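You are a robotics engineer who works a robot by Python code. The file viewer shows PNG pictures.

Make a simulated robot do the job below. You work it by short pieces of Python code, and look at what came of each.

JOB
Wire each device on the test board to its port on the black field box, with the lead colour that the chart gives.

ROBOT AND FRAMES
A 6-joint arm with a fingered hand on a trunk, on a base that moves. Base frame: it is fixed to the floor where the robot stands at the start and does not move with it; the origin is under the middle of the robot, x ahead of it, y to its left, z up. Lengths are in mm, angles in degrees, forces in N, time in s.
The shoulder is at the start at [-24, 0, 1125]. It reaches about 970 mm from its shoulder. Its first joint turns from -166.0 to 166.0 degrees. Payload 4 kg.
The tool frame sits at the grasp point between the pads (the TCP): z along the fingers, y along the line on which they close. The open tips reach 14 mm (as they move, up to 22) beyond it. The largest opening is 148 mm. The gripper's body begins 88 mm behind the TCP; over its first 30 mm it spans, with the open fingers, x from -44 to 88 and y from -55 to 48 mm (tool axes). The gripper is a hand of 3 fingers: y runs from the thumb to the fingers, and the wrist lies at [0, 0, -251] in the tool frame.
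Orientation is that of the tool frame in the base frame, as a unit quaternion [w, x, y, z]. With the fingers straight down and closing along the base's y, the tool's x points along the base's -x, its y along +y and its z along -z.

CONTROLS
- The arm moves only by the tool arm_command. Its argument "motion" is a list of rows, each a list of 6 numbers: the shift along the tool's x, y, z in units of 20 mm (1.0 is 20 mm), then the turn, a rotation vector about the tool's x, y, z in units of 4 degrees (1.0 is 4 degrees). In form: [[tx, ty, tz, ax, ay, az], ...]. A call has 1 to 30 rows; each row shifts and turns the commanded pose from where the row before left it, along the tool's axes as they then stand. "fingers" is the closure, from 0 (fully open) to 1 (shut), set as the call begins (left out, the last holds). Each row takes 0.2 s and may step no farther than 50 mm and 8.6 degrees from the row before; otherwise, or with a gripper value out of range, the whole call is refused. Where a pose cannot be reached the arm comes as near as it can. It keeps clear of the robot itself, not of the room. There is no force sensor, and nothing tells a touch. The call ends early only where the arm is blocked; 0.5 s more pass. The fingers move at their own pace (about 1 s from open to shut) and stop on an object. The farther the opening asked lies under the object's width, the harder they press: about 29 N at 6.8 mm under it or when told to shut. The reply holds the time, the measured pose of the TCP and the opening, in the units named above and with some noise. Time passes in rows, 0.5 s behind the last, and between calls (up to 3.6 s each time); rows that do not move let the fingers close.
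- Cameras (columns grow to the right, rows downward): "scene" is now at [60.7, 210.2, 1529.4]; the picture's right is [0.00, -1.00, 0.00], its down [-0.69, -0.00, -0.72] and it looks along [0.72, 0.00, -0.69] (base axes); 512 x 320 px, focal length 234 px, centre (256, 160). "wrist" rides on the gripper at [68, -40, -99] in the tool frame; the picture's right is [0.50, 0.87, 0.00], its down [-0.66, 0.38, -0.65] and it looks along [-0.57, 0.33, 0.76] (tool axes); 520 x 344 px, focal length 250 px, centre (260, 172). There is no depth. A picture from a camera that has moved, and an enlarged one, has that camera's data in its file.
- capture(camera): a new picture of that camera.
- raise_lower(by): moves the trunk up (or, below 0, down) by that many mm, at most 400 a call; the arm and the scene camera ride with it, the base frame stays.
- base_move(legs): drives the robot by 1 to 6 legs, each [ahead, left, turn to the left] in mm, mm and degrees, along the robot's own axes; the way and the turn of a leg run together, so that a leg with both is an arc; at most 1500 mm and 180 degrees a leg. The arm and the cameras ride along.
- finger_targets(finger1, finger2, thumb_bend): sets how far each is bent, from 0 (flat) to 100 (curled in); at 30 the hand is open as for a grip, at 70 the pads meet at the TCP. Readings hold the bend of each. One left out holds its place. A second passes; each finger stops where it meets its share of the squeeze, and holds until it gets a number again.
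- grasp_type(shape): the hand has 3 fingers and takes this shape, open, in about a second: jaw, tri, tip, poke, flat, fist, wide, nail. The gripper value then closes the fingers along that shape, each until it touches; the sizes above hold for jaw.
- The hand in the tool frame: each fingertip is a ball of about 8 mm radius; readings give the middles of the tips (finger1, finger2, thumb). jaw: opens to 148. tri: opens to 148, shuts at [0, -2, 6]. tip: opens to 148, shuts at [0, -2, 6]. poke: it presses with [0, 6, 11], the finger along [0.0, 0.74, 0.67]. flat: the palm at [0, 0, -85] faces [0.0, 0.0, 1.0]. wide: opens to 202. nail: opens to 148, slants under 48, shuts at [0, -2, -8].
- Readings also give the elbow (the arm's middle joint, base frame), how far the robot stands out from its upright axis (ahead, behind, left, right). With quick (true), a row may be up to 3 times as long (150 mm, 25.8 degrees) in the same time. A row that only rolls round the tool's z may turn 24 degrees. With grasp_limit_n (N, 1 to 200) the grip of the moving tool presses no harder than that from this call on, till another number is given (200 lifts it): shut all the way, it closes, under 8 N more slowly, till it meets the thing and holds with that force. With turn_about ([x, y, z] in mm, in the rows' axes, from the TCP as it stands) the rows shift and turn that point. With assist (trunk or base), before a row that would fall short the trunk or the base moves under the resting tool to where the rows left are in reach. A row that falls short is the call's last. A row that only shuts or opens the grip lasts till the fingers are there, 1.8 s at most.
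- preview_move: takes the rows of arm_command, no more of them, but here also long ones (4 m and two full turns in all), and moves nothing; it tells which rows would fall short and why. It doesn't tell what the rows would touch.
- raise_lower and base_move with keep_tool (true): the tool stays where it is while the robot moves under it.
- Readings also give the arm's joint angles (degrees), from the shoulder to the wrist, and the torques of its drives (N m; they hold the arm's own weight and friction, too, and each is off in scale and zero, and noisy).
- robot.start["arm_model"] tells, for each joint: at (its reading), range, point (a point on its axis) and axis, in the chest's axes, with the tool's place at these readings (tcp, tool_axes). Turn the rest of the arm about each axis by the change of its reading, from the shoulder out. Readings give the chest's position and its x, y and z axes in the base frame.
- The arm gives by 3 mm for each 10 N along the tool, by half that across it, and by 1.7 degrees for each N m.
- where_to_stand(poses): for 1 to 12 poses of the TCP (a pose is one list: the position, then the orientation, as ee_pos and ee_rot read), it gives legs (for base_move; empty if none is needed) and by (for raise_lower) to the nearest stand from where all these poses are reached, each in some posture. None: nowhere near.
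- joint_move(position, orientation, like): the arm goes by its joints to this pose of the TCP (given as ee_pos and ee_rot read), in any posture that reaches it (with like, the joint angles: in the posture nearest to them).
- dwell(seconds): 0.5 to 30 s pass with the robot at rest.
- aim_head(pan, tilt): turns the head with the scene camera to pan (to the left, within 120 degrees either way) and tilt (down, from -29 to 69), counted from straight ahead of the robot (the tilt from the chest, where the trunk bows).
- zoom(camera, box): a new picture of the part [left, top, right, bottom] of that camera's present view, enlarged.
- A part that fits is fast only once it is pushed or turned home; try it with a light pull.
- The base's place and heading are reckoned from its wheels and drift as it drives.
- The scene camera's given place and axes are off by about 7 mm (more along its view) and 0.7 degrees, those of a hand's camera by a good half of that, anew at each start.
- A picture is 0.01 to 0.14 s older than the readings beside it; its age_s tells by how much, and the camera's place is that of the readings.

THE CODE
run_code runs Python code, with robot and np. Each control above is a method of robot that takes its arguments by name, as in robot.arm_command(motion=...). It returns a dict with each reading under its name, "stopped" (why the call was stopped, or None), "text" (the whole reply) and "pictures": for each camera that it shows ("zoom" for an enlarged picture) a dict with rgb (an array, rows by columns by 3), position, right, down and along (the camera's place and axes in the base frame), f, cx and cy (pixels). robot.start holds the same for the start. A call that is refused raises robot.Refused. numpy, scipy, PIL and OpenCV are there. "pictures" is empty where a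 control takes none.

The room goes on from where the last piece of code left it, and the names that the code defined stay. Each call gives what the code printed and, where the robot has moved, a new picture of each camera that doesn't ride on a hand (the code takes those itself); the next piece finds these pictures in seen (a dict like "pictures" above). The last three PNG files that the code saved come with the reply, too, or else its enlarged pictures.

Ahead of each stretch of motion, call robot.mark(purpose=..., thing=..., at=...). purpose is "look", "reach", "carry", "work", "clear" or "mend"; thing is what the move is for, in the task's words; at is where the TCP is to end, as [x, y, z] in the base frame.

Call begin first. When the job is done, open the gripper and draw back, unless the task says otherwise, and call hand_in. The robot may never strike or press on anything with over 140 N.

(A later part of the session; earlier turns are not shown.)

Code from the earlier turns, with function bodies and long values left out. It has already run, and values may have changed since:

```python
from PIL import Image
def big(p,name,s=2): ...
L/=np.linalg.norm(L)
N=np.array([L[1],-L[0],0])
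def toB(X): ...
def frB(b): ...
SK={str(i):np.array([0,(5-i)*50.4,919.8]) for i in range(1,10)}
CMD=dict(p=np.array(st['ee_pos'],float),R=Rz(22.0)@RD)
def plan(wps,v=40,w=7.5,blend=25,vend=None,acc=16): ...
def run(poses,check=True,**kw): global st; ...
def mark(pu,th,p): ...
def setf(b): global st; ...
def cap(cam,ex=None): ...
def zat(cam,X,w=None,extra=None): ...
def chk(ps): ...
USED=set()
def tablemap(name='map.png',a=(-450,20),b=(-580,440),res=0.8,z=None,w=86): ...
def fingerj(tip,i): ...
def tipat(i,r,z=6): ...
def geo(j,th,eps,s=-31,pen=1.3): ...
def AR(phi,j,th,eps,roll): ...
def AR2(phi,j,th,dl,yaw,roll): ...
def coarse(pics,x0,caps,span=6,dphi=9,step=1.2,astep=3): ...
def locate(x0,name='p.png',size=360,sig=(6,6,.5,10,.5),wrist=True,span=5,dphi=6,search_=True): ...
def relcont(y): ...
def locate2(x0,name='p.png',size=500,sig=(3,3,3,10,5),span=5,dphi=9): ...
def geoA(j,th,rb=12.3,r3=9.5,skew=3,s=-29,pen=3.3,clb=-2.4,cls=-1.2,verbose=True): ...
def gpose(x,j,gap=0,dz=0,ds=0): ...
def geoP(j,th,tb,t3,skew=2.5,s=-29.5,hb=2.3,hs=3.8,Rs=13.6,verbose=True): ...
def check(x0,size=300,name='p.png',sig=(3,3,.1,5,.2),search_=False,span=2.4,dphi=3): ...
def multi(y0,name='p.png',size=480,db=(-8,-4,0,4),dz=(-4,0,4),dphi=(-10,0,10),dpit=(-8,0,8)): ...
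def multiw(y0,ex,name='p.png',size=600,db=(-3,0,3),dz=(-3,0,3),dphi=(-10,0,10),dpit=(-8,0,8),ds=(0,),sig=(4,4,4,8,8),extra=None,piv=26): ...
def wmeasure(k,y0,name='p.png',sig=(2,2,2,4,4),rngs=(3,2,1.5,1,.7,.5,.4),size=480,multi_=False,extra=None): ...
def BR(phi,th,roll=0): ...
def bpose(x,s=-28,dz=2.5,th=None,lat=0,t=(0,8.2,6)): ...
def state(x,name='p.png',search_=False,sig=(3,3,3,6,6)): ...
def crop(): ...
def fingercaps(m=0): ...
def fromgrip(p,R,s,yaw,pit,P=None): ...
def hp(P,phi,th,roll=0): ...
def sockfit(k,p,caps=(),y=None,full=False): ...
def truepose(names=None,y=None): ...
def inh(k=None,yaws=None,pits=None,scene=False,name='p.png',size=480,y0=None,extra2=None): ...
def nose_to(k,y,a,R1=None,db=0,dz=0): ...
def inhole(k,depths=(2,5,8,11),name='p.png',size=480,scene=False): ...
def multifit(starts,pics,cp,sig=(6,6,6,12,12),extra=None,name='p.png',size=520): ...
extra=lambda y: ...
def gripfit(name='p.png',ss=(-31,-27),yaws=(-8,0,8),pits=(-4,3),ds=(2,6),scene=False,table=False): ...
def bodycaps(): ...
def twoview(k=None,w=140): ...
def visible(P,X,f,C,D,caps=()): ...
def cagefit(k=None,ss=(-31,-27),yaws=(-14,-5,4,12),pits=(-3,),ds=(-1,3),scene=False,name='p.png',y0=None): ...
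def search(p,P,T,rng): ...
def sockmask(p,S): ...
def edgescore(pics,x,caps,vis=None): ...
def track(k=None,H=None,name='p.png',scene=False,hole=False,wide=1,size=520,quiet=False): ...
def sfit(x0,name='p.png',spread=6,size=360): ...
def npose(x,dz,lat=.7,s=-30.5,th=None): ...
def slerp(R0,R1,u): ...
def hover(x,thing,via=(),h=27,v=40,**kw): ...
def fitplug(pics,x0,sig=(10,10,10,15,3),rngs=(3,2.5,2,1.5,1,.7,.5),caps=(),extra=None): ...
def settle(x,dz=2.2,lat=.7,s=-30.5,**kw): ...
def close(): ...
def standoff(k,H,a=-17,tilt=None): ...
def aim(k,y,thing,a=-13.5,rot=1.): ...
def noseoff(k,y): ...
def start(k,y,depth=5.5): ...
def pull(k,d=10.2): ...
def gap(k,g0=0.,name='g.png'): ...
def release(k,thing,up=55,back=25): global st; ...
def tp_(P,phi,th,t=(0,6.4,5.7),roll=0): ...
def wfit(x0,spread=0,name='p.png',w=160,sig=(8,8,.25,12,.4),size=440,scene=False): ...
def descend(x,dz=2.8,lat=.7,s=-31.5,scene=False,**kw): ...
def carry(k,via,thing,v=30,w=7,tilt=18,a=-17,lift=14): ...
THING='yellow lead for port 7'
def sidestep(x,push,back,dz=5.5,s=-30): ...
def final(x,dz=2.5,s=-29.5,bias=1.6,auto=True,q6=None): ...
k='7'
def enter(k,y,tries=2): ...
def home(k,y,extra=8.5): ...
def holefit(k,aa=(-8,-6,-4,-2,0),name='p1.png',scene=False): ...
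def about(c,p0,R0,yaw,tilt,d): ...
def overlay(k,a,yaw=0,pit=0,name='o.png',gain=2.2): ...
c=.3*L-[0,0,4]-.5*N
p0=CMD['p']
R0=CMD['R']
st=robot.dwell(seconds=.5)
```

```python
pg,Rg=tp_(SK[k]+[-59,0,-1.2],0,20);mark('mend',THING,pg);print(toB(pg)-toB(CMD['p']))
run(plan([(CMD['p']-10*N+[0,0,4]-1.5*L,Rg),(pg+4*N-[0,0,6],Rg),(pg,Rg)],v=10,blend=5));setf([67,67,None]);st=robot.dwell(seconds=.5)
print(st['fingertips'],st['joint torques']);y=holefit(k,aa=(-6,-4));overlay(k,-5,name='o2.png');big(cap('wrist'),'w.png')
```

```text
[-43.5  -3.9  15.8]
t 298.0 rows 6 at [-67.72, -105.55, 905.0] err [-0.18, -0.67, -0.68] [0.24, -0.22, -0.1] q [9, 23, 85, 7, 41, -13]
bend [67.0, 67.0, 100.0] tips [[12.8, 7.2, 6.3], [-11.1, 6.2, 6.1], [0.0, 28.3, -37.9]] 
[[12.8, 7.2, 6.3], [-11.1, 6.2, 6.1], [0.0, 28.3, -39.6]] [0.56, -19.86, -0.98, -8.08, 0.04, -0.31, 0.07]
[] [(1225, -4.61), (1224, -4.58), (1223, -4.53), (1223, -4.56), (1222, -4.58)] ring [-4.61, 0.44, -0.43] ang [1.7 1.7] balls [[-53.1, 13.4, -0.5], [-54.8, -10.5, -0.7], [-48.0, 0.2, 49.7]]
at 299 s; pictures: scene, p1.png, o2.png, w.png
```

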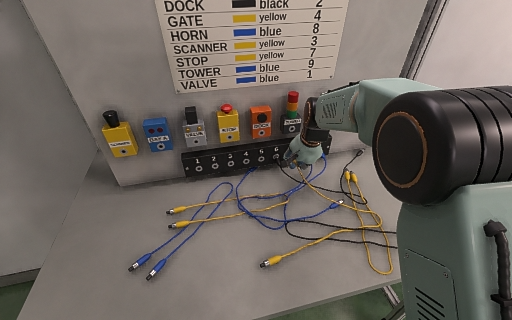

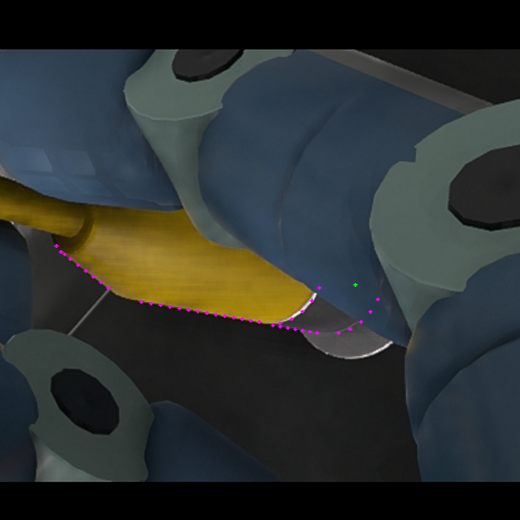

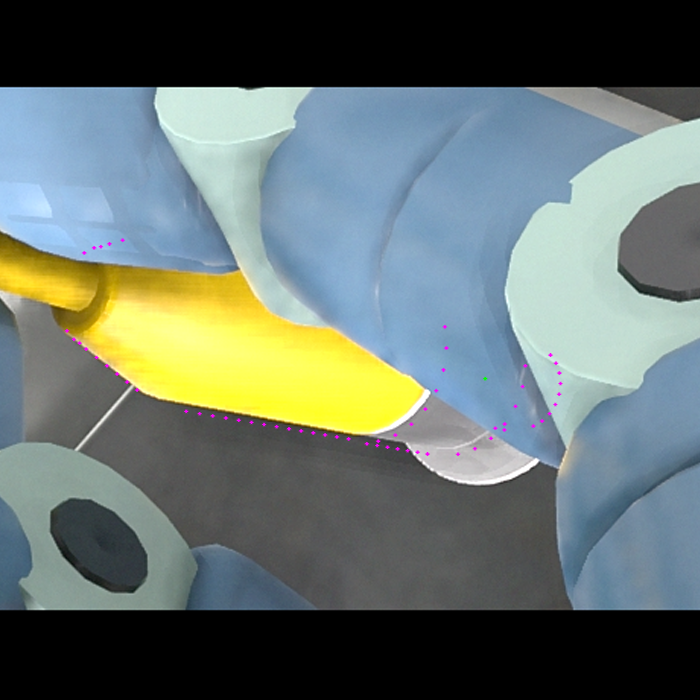

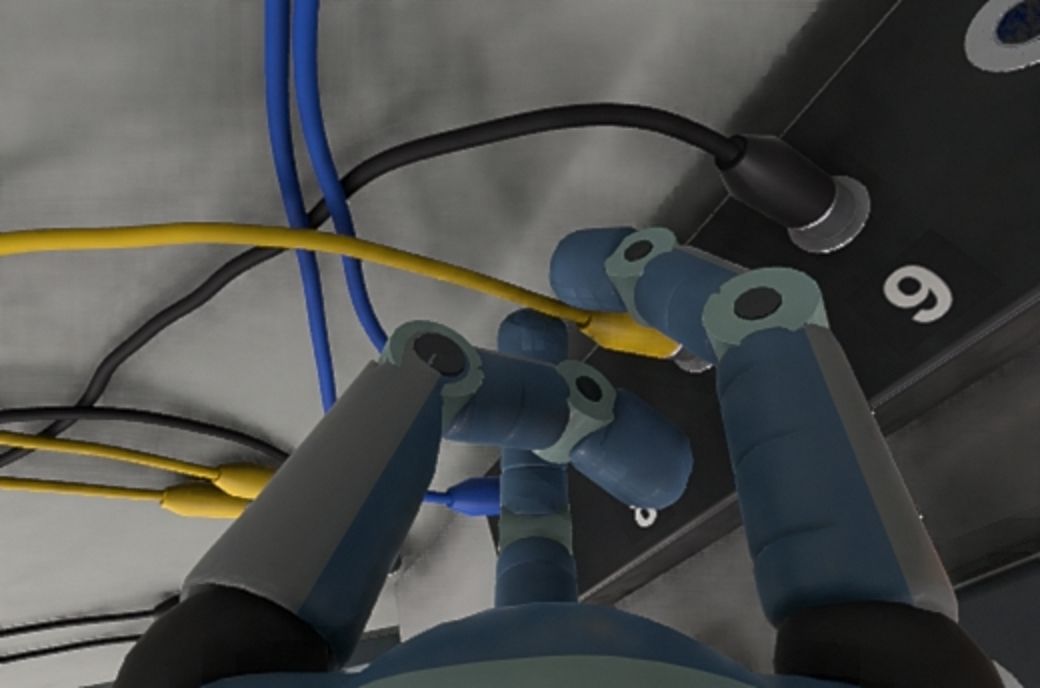

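```python
p0=CMD['p'];R0=CMD['R'];mark('work',THING,p0+22*N)
run([(p0+N*d+[0,0,z]-.3*L,R0) for d,z in ((4,1.),(9,1.6),(13,2.),(17,2.4),(20,2.7))]);print(st['fingertips'],st['joint torques']);y=holefit(k,aa=(-4,-2,0));big(cap('wrist'),'w.png')
```

```text
t 300.8 rows 5 at [-47.44, -103.91, 907.5] err [-0.2, 0.43, -0.68] [0.16, -0.07, -0.18] q [9, 25, 80, 7, 44, -12]
[[13.1, 8.1, 8.5], [-13.6, 8.2, 6.0], [0.1, 28.1, -37.8]] [0.37, -21.59, -0.99, -9.23, 0.12, -1.13, 0.08]
[] [(1447, -3.63), (1446, -3.65), (1446, -3.51), (1446, -3.59), (1445, -3.61)] ring [-3.63, 1.27, -0.34] ang [1.6 2.2] balls [[-32.6, 12.9, 0.4], [-34.1, -13.8, 2.8], [-28.2, -0.4, 50.6]]
at 301 s; pictures: scene, p1.png, w.png
```

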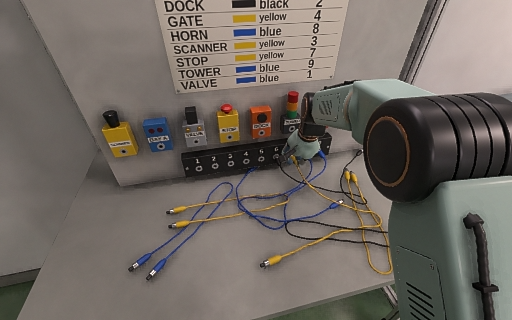

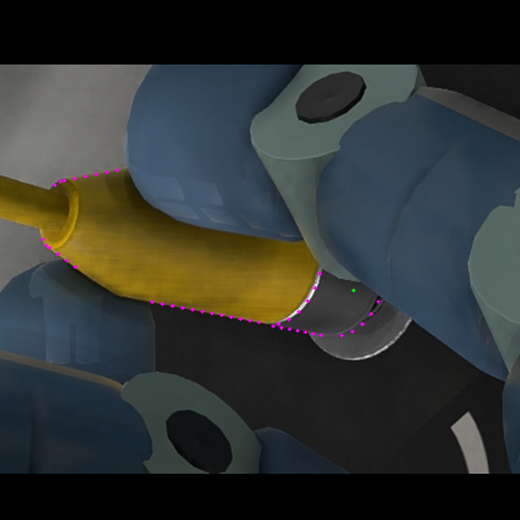

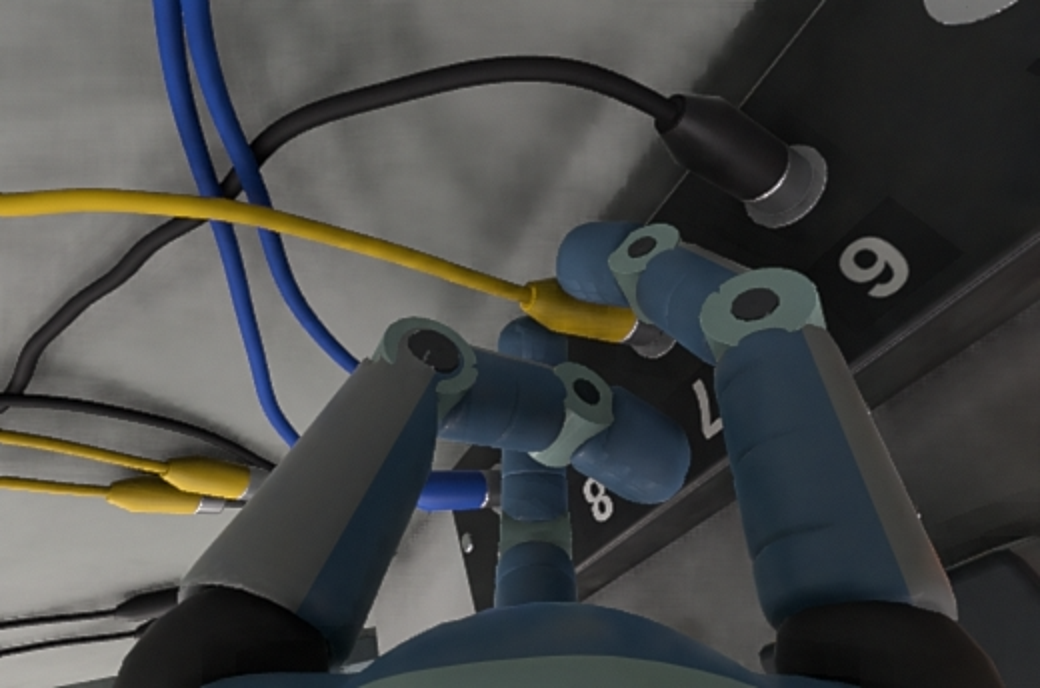

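```python
setf([100,100,None]);print(st['joint torques']);y=holefit(k,aa=(-8,-6,-4,-2));big(cap('wrist'),'w.png')
```

```text
bend [68.0, 70.0, 100.0] tips [[12.1, 2.6, 5.9], [-10.1, 2.1, 4.4], [0.1, 28.1, -37.8]] 
[0.85, -20.48, -0.86, -7.66, -0.06, -0.27, 0.1]
[] [(1073, -4.26), (1048, -3.99), (1048, -3.96), (1044, -4.17), (1043, -3.94)] ring [-4.26, 0.82, -0.21] ang [-1.   0.8] balls [[-37.8, 10.5, 0.9], [-38.4, -11.7, 2.1], [-28.1, -1.6, 50.6]]
at 302 s; pictures: scene, p1.png, w.png
```

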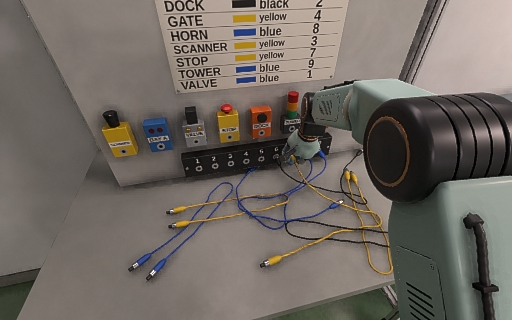

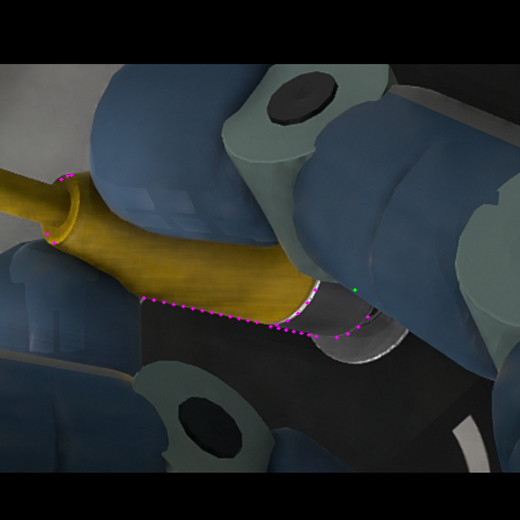

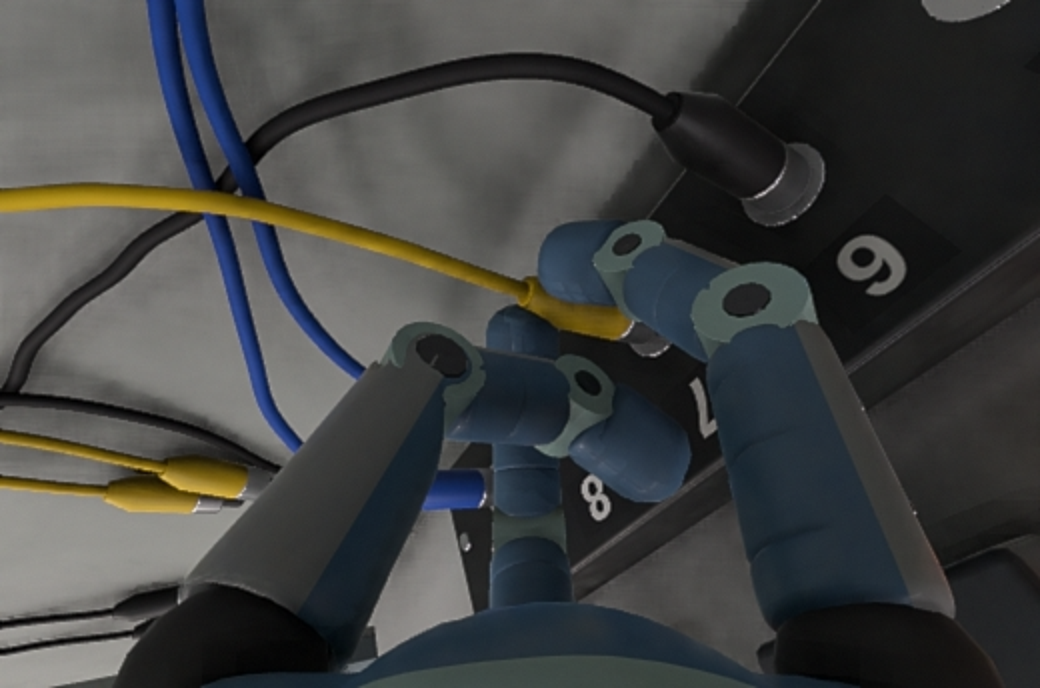

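```python
p0=CMD['p'];R0=CMD['R'];mark('work',THING,p0+12*N)
run([(p0+N*d+[0,0,.05*d]-.8*L,R0) for d in (2.5,6,9.5,12)]);print(st['fingertips'],st['joint torques']);y=holefit(k,aa=(-4,-2,0));big(cap('wrist'),'w.png')
```

```text
t 302.9 rows 4 at [-40.2, -105.21, 908.8] err [-4.11, -0.16, 0.15] [0.28, 0.12, -0.1] q [9, 27, 76, 6, 46, -12]
[[12.5, -3.6, 3.4], [-11.2, -3.3, 2.0], [0.1, 28.1, -37.8]] [0.05, -21.16, -0.91, -11.85, 0.34, -2.76, 0.09]
[] [(1149, -4.83), (1146, -4.73), (1146, -4.73), (1146, -4.78), (1146, -4.78)] ring [-4.83, 0.81, -0.06] ang [0.9 0.3] balls [[-36.3, 11.0, 1.3], [-36.9, -12.7, 2.6], [-20.5, -1.9, 50.7]]
at 303 s; pictures: scene, p1.png, w.png
```

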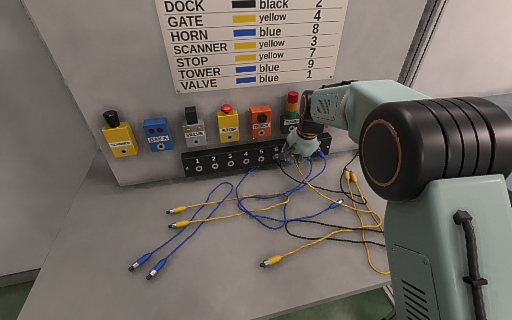

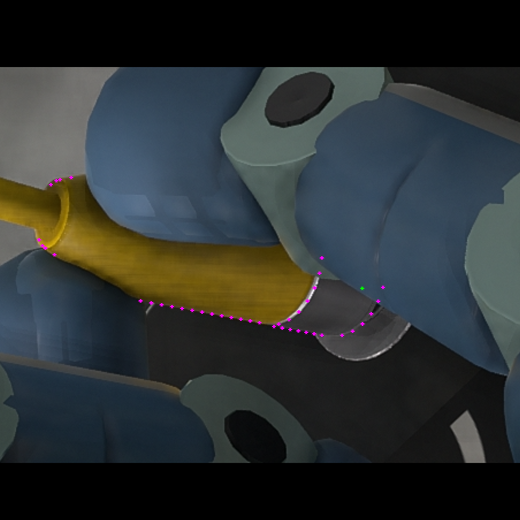

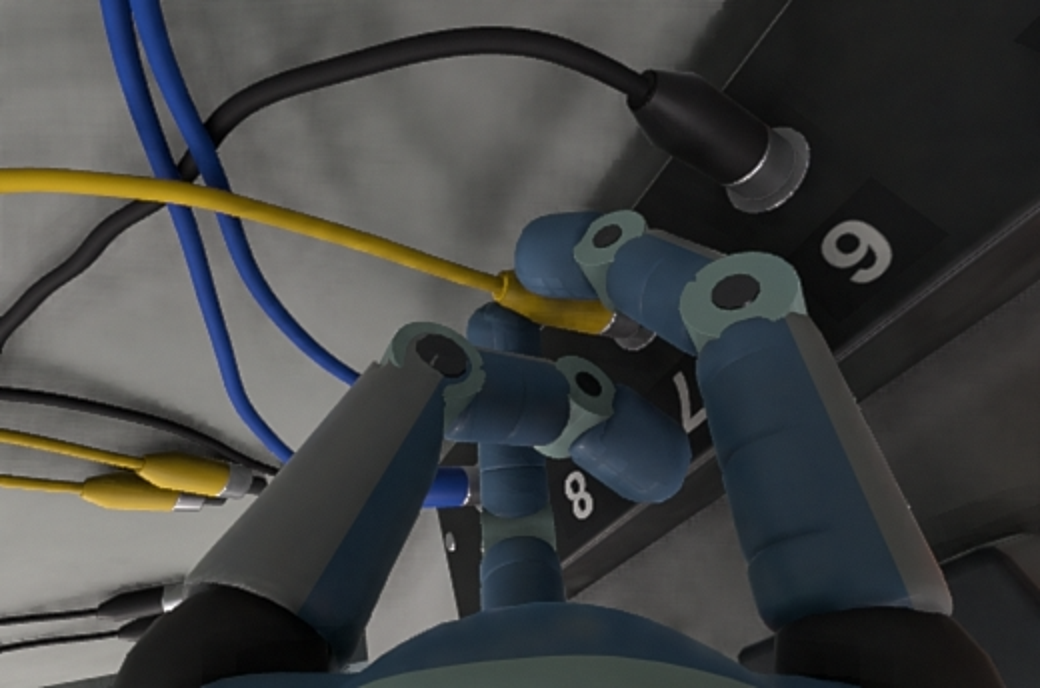

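```python
p0=CMD['p'];R0=CMD['R']
run([(p0+N*d-[0,0,.1*d],R0) for d in (3,6)]);print(st['fingertips'],st['joint torques']);y=holefit(k,aa=(-4,-2,0));big(cap('wrist'),'w.png')
```

```text
t 303.8 rows 2 at [-34.11, -105.08, 908.4] err [-4.46, 0.26, 0.52] [0.14, 0.15, -0.14] q [8, 28, 75, 6, 46, -12]
[[12.4, -5.8, 2.9], [-11.3, -5.7, 0.8], [0.1, 28.1, -37.8]] [-0.33, -21.63, -1.01, -12.23, 0.43, -3.45, 0.09]
[] [(1273, -0.71), (1267, -0.54), (1267, -0.53), (1266, -0.56), (1266, -0.54)] ring [-0.71, 0.6, -0.37] ang [1.4 1.6] balls [[-36.8, 11.9, 1.9], [-38.0, -11.8, 3.9], [-17.7, -1.0, 51.2]]
at 304 s; pictures: scene, p1.png, w.png
```

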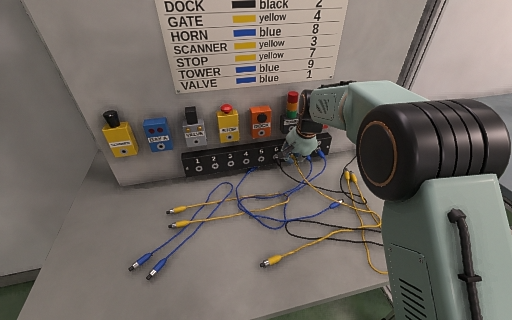

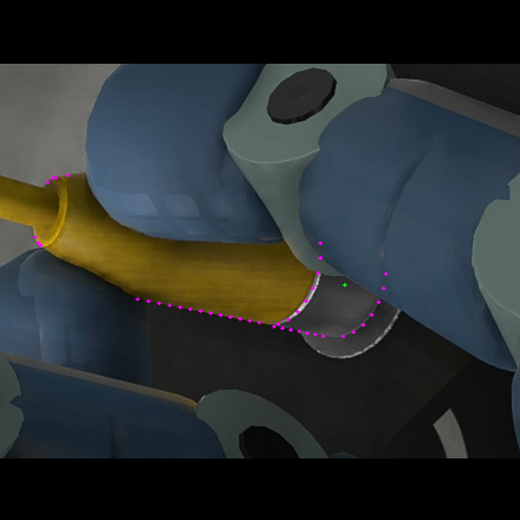

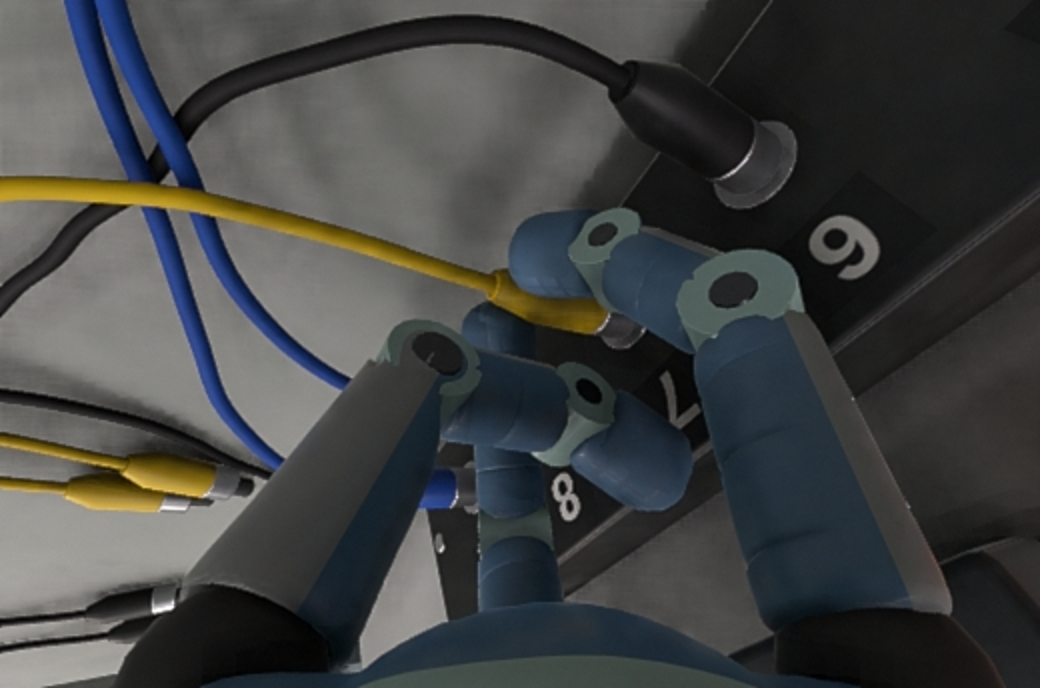

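```python
p0=CMD['p'];R0=CMD['R']
run([(p0+N*2.2-[0,0,.6],R0)]);print(st['fingertips'],st['joint torques']);y=holefit(k,aa=(-1,0));
p0=CMD['p'];run([(p0-N*d,R0) for d in (5,11,15.5)]);print(st['fingertips'],st['joint torques']);y=holefit(k,aa=(-2,0),name='p2.png')
```

```text
t 305.0 rows 1 at [-32.36, -105.03, 908.8] err [-5.4, 0.22, 1.14] [0.24, 0.18, -0.07] q [8, 28, 74, 6, 46, -12]
[[12.2, -5.8, 2.3], [-11.3, -5.7, 0.8], [-0.8, 28.1, -39.5]] [-1.13, -20.59, -0.95, -12.51, 0.52, -3.82, 0.11]
[] [(1298, -0.64), (1298, -0.6), (1298, -0.56), (1298, -0.59), (1298, -0.61)] ring [-0.64, 0.5, -0.53] ang [1.5 2.2] balls [[-35.8, 11.8, 3.0], [-36.8, -11.7, 4.4], [-16.5, -1.9, 53.1]]
t 305.8 rows 3 at [-41.98, -103.74, 908.6] err [0.45, 1.31, 0.47] [0.18, -0.17, -0.19] q [9, 26, 78, 7, 44, -12]
[[12.1, 1.3, 4.5], [-11.3, 1.9, 3.2], [-0.8, 28.1, -39.5]] [1.14, -19.54, -1.08, -8.27, -0.07, -0.57, 0.07]
[] [(1100, -1.09), (1063, -1.01), (1062, -1.05), (1062, -1.03), (1061, -1.06)] ring [-1.09, 1.12, -0.76] ang [0.7 2.1] balls [[-37.7, 11.6, 3.0], [-37.9, -11.8, 4.3], [-26.0, -1.6, 53.1]]
at 306 s; pictures: scene, p1.png, p2.png
```

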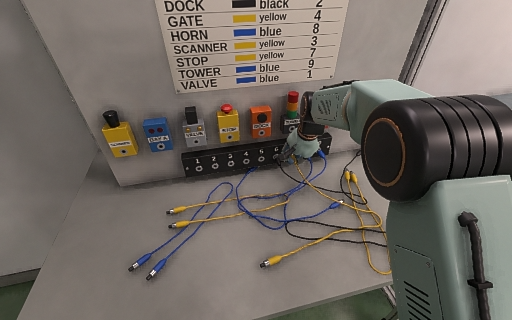

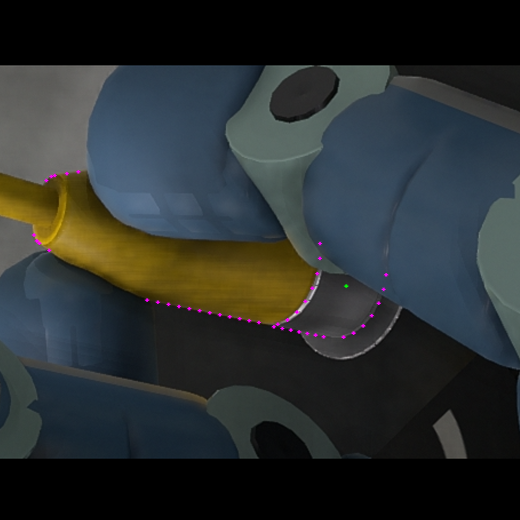

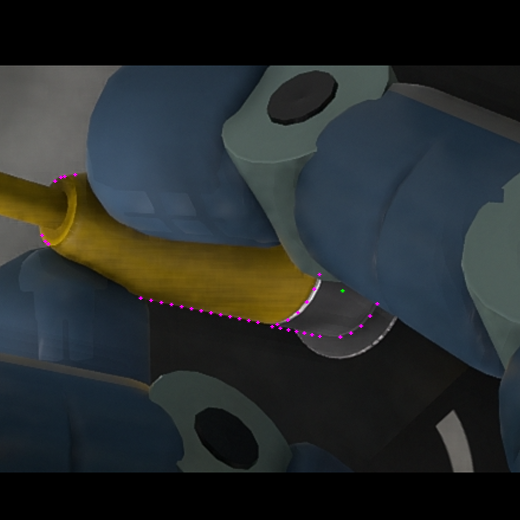

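```python
setf([63,63,None]);p2=CMD['p']-22*N+[0,0,45];mark('clear',THING,p2)
run(plan([(CMD['p']-10*N+[0,0,8],CMD['R']),(p2,CMD['R'])],v=25,blend=6,acc=9));USED.add('7')
tablemap('map.png',a=(-300,40),b=(-330,260),res=0.55)
ims=[np.asarray(zat('wrist',frB(SK[q])-10*N,90)['rgb']) for q in ('6','7')];Image.fromarray(np.hstack(ims).astype('uint8')).save('g.png');big(cap('wrist'),'w.png')
```

```text
bend [63.0, 63.0, 99.0] tips [[18.9, 9.7, 6.1], [-18.1, 10.0, 6.5], [-0.8, 28.3, -38.4]] 
t 308.3 rows 5 at [-64.45, -104.39, 952.5] err [0.22, 0.22, 0.26] [0.2, -0.22, -0.15] q [9, 20, 80, 7, 48, -12]
at 308 s; pictures: scene, map.png, g.png, w.png
```

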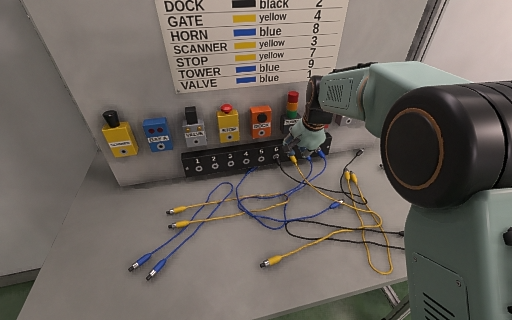

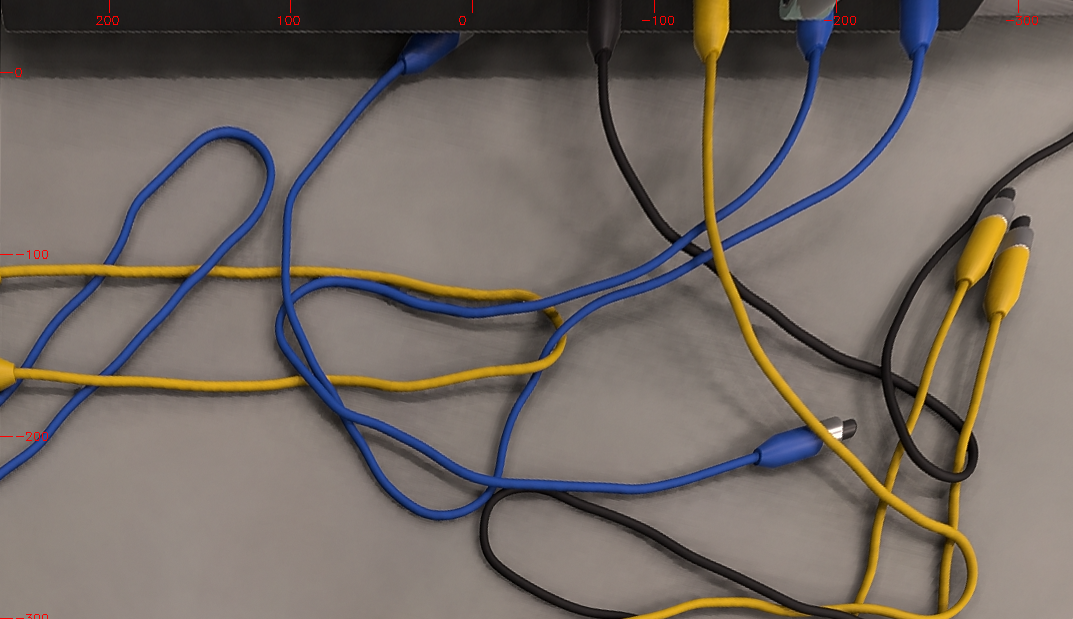

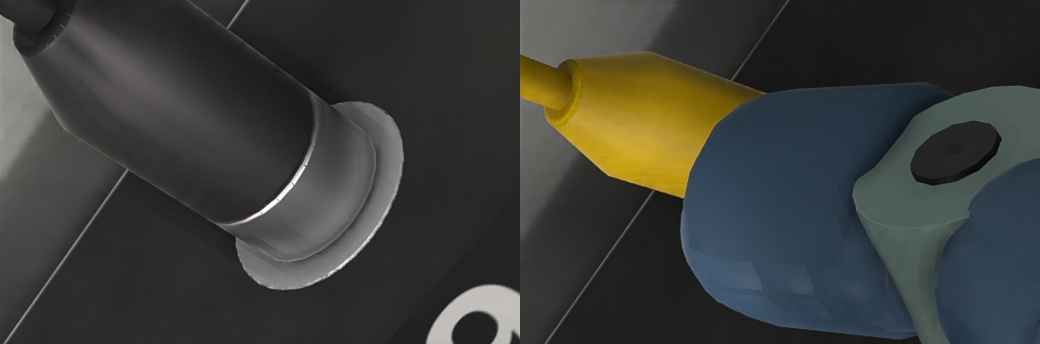

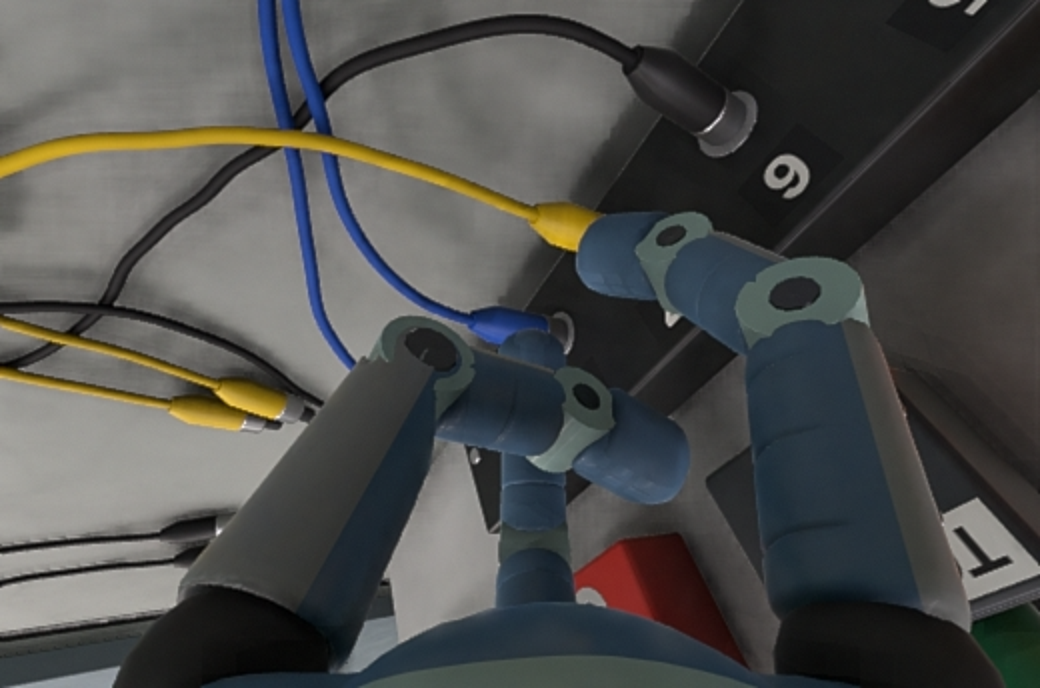

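```python
THING='blue lead for TOWER';T69=(0,4.8,5.7)
pg,Rg=tp_((-22,65.5,858.8),-15,33,T69);mark('reach',THING,pg)
setf([69,69,None])
ps=plan([tp_((-70,10,950),-8,28,T69),(pg+[0,0,50]-8*N,Rg),(pg+[0,0,13],Rg)],v=35,blend=25);chk(ps);run(ps);print(st['fingertips'],st['joint torques'])
p,R,ex,ks=truepose();tp=p+np.array(st['fingertips'])@R.T;print(ks,toB(tp).round(1).tolist())
big(cap('wrist'),'w.png');tablemap('map.png',a=(-130,40),b=(-60,160),res=0.3,z=853)
```

```text
bend [69.0, 69.0, 100.0] tips [[8.7, 5.1, 5.6], [-8.9, 5.3, 6.0], [-0.2, 28.5, -38.9]] 
q min [-14, 15, 82, -38, 29, -10, 0] max [8, 27, 92, 5, 47, 57, 0]
t 311.7 rows 9 at [-28.38, 66.19, 872.8] err [1.34, -0.97, -0.88] [0.33, 0.23, -0.16] q [-14, 27, 88, -37, 29, 57]
[[7.3, 5.2, 5.7], [-8.9, 5.3, 6.0], [-0.2, 28.5, -38.9]] [-0.58, -21.24, -0.92, -7.4, -0.27, -0.38, 0.08]
['4:29', '5:28', 0.01] [[-19.2, 71.0, 871.3], [-23.2, 55.3, 871.0], [-25.5, 64.7, 921.4]]
at 312 s; pictures: scene, w.png, map.png
```

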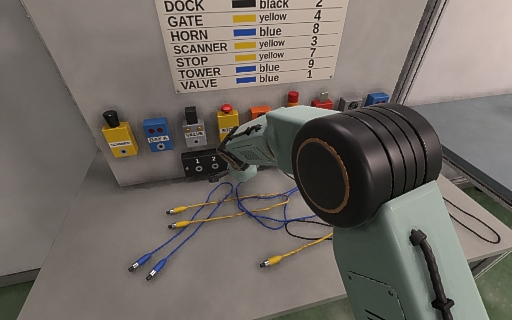

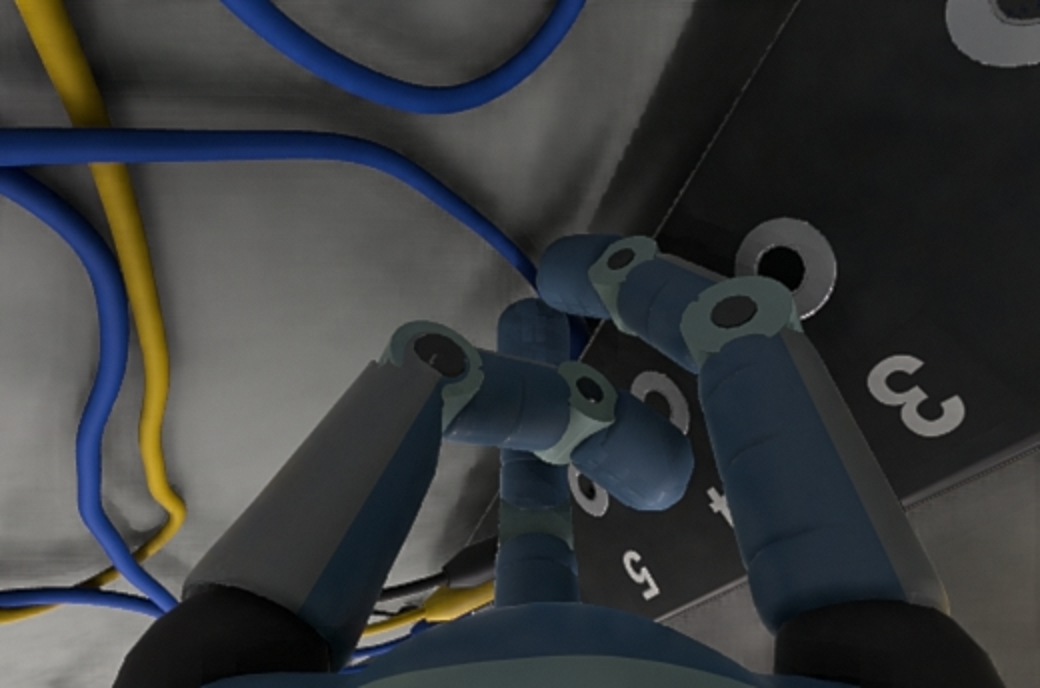

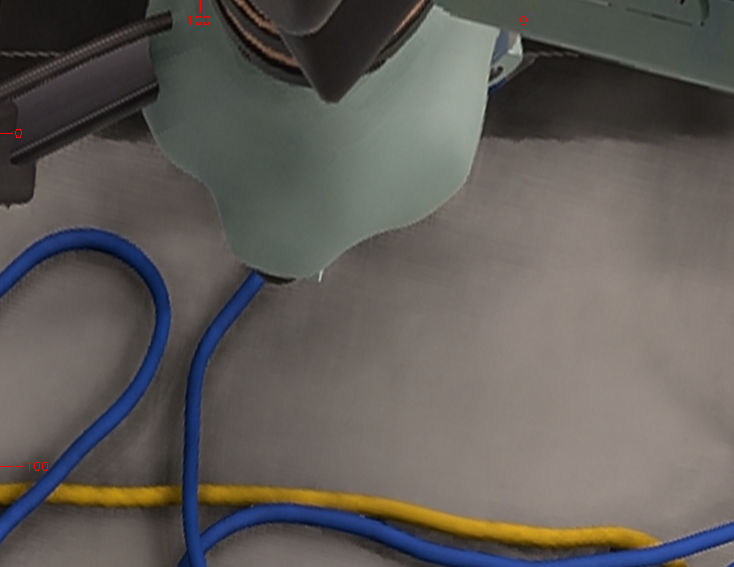

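```python
W=cap('wrist',ex)
def onz(p,uv,z):
    d=p['along']+(uv[0]-p['cx'])/p['f']*p['right']+(uv[1]-p['cy'])/p['f']*p['down'];return toB(p['position']+d*(z-p['position'][2])/d[2])
C=np.array([onz(W,np.array(uv)/2,853) for uv in [(420,177),(470,217),(520,266),(580,340)]]);print(C.round(1))
bt=np.polyval(np.polyfit(C[1:,0],C[1:,1],1),-22);mid=toB(tp[:2].mean(0));d=np.array([-22,bt,858.8])-mid;print(d)
d=d[0]*N+d[1]*L+[0,0,d[2]];tq0=np.array(st['joint torques'])
run(plan([(CMD['p']+d*[1,1,.4],CMD['R']),(CMD['p']+d,CMD['R'])],v=5,blend=3));print(st['fingertips'],(np.array(st['joint torques'])-tq0).round(2));big(cap('wrist'),'w.png')
p,R,ex,ks=truepose();tp=p+np.array(st['fingertips'])@R.T;print(ks,toB(tp).round(1).tolist())
```

```text
[[-56.3  93.4 853. ]
 [-41.8  81.7 853. ]
 [-20.8  62.3 853. ]
 [ 24.7  14.1 853. ]]
[ -0.8  -0.8 -12.3]
t 312.8 rows 3 at [-31.76, 66.37, 862.1] err [-0.99, 0.02, 0.78] [0.17, 0.05, -0.11] q [-14, 28, 89, -39, 28, 59]
[[8.2, 5.7, 6.3], [-8.9, 5.3, 6.0], [-0.2, 28.5, -38.9]] [-0.7  2.2  0.1  1.2  0.2  0.2  0.1]
['4:27', '5:40', 0.15] [[-19.8, 71.3, 861.2], [-24.7, 55.0, 861.2], [-27.2, 64.5, 911.5]]
at 313 s; pictures: scene, w.png
```

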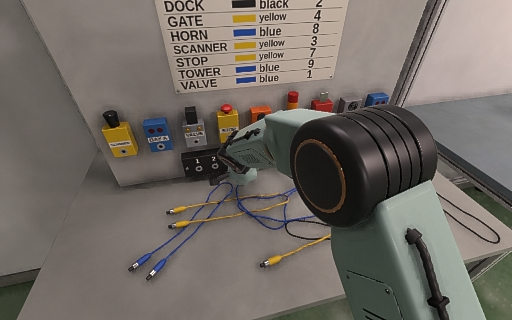

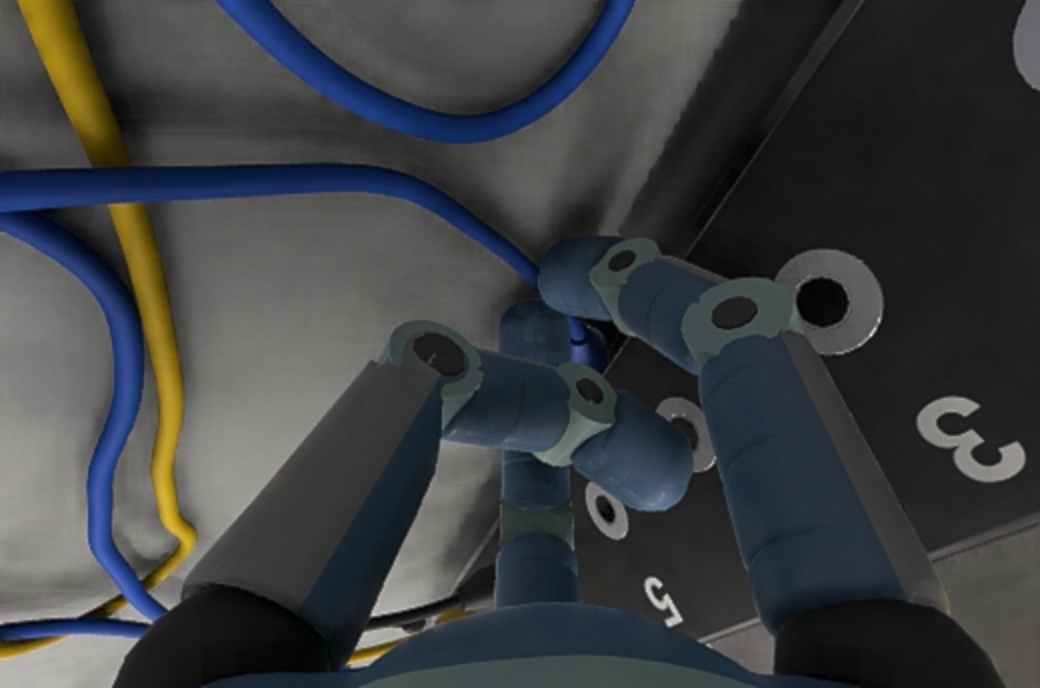

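```python
P0=toB(CMD['p']+CMD['R']@np.array(T69));z=P0[2]-1.2
wp=[tp_((P0[0]-3,P0[1]+1,z),-15,33,T69),tp_((-62,58,z),-8,33,T69),tp_((-104,22,z),8,33,T69)];mark('work',THING,wp[-1][0])
run(plan(wp,v=11,w=3,blend=12,acc=6));print(st['fingertips'],st['joint torques']);big(cap('wrist'),'w.png');tablemap('map.png',a=(-200,40),b=(-100,200),res=0.4,z=855)
```

```text
t 315.6 rows 11 at [-107.53, 20.14, 862.3] err [2.88, -1.01, 2.43] [-0.19, -0.3, -0.23] q [-3, 15, 111, 12, 9, -16]
[[7.9, 5.9, 6.6], [-8.2, 4.6, 5.9], [-0.2, 28.5, -38.9]] [0.33, -13.59, -0.87, -4.16, -0.07, 0.52, 0.04]
at 318 s; pictures: scene, w.png, map.png
```

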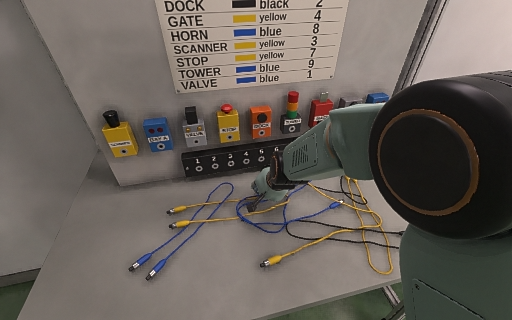

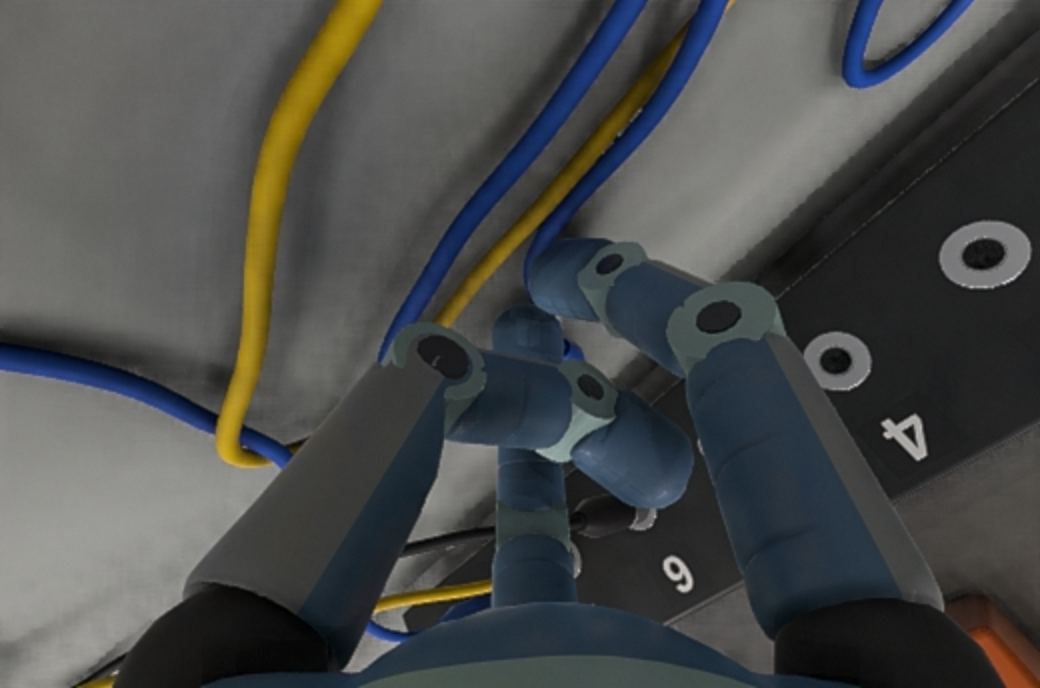

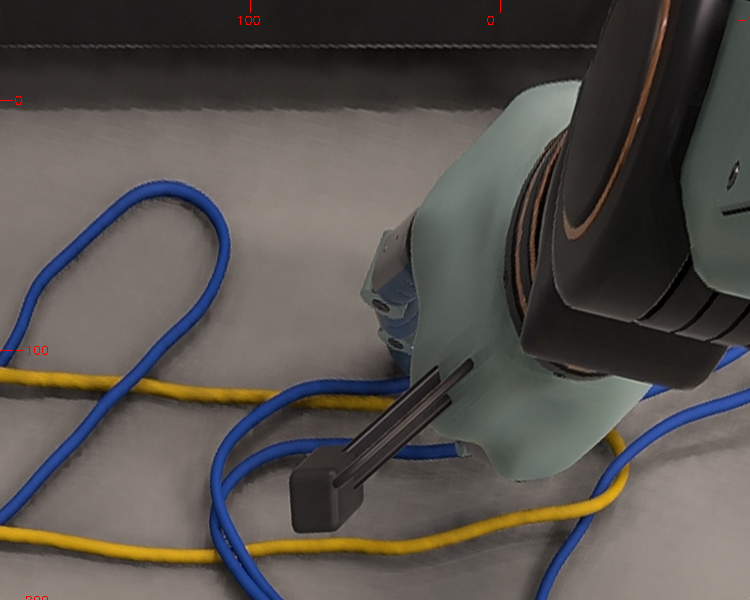

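```python
x=np.array([-35,25,857.3,0,0]);pg,Rg=npose(x,2);mark('reach',THING,pg)
run(plan([(CMD['p']+[0,0,18],CMD['R']),(pg+[0,0,52]-8*N,Rg)],v=25,blend=8));big(cap('wrist'),'w.png');tablemap('map.png',a=(-200,40),b=(-100,200),res=0.4,z=856)
```

```text
t 319.2 rows 5 at [-79.53, 25.13, 900.6] err [0.43, -0.54, 0.06] [0.04, 0.22, -0.15] q [-5, 23, 84, -3, 46, 7]
at 319 s; pictures: scene, w.png, map.png
```

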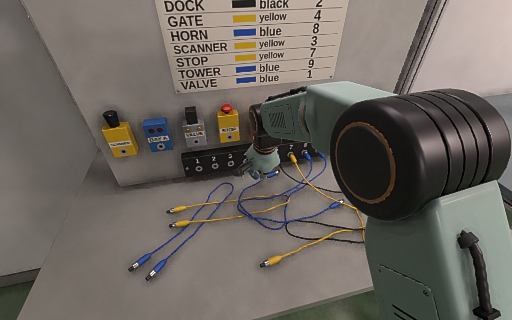

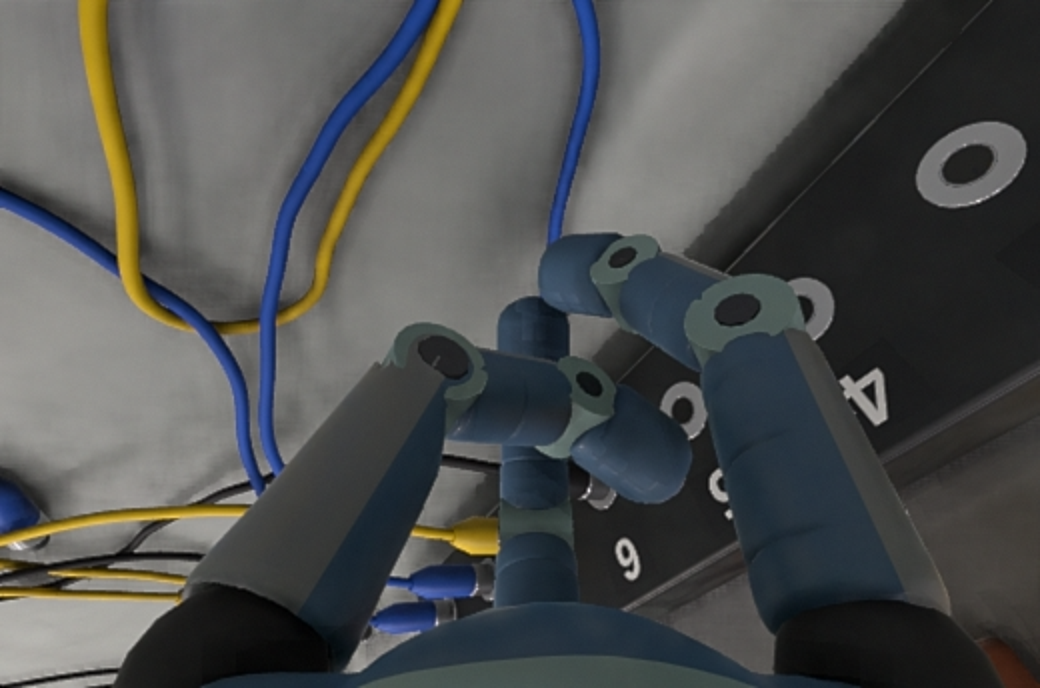

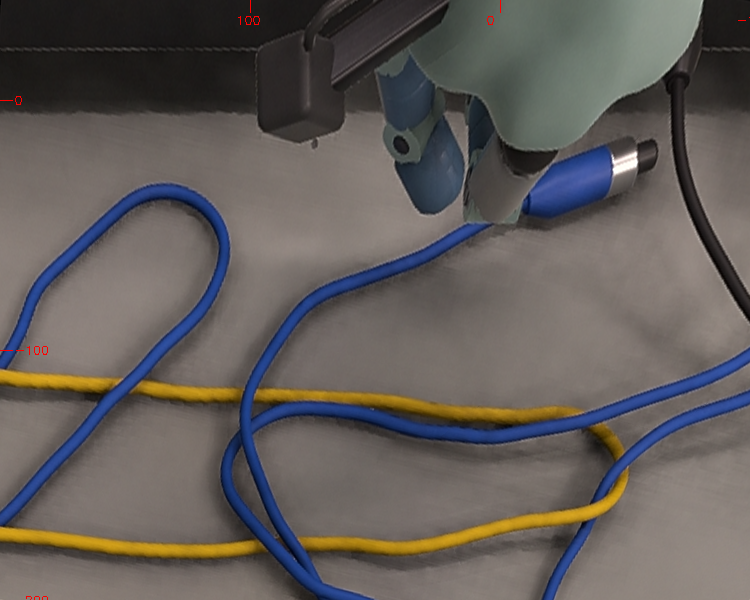

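```python
pg,Rg=tp_((-218,43,858.8),42,28,T69);mark('mend',THING,pg)
tablemap('map.png',a=(-350,-130),b=(-80,160),res=0.3,z=853)
ps=plan([tp_((-150,35,915),20,22,T69),(pg+[0,0,40],Rg),(pg+[0,0,13],Rg)],v=35,blend=25);chk(ps);run(ps);print(st['fingertips'],st['joint torques'])
p,R,ex,ks=truepose();tp=p+np.array(st['fingertips'])@R.T;print(ks,toB(tp).round(1).tolist())
W=cap('wrist',ex);big(W,'w.png')
```

```text
q min [-5, 3, 87, -3, 28, -84, 0] max [3, 21, 122, 47, 44, 5, 0]
t 321.6 rows 9 at [-224.8, 39.47, 874.6] err [-1.23, 0.84, 0.28] [-0.1, 0.16, -0.26] q [3, 5, 123, 46, 28, -84]
[[9.0, 5.3, 5.6], [-8.2, 4.6, 5.9], [-0.1, 28.1, -40.3]] [-0.01, -12.83, -1.01, -6.6, 0.27, -0.08, 0.06]
[] [[-224.9, 50.8, 872.4], [-213.8, 37.6, 871.8], [-219.8, 43.1, 923.6]]
at 322 s; pictures: scene, map.png, w.png
```

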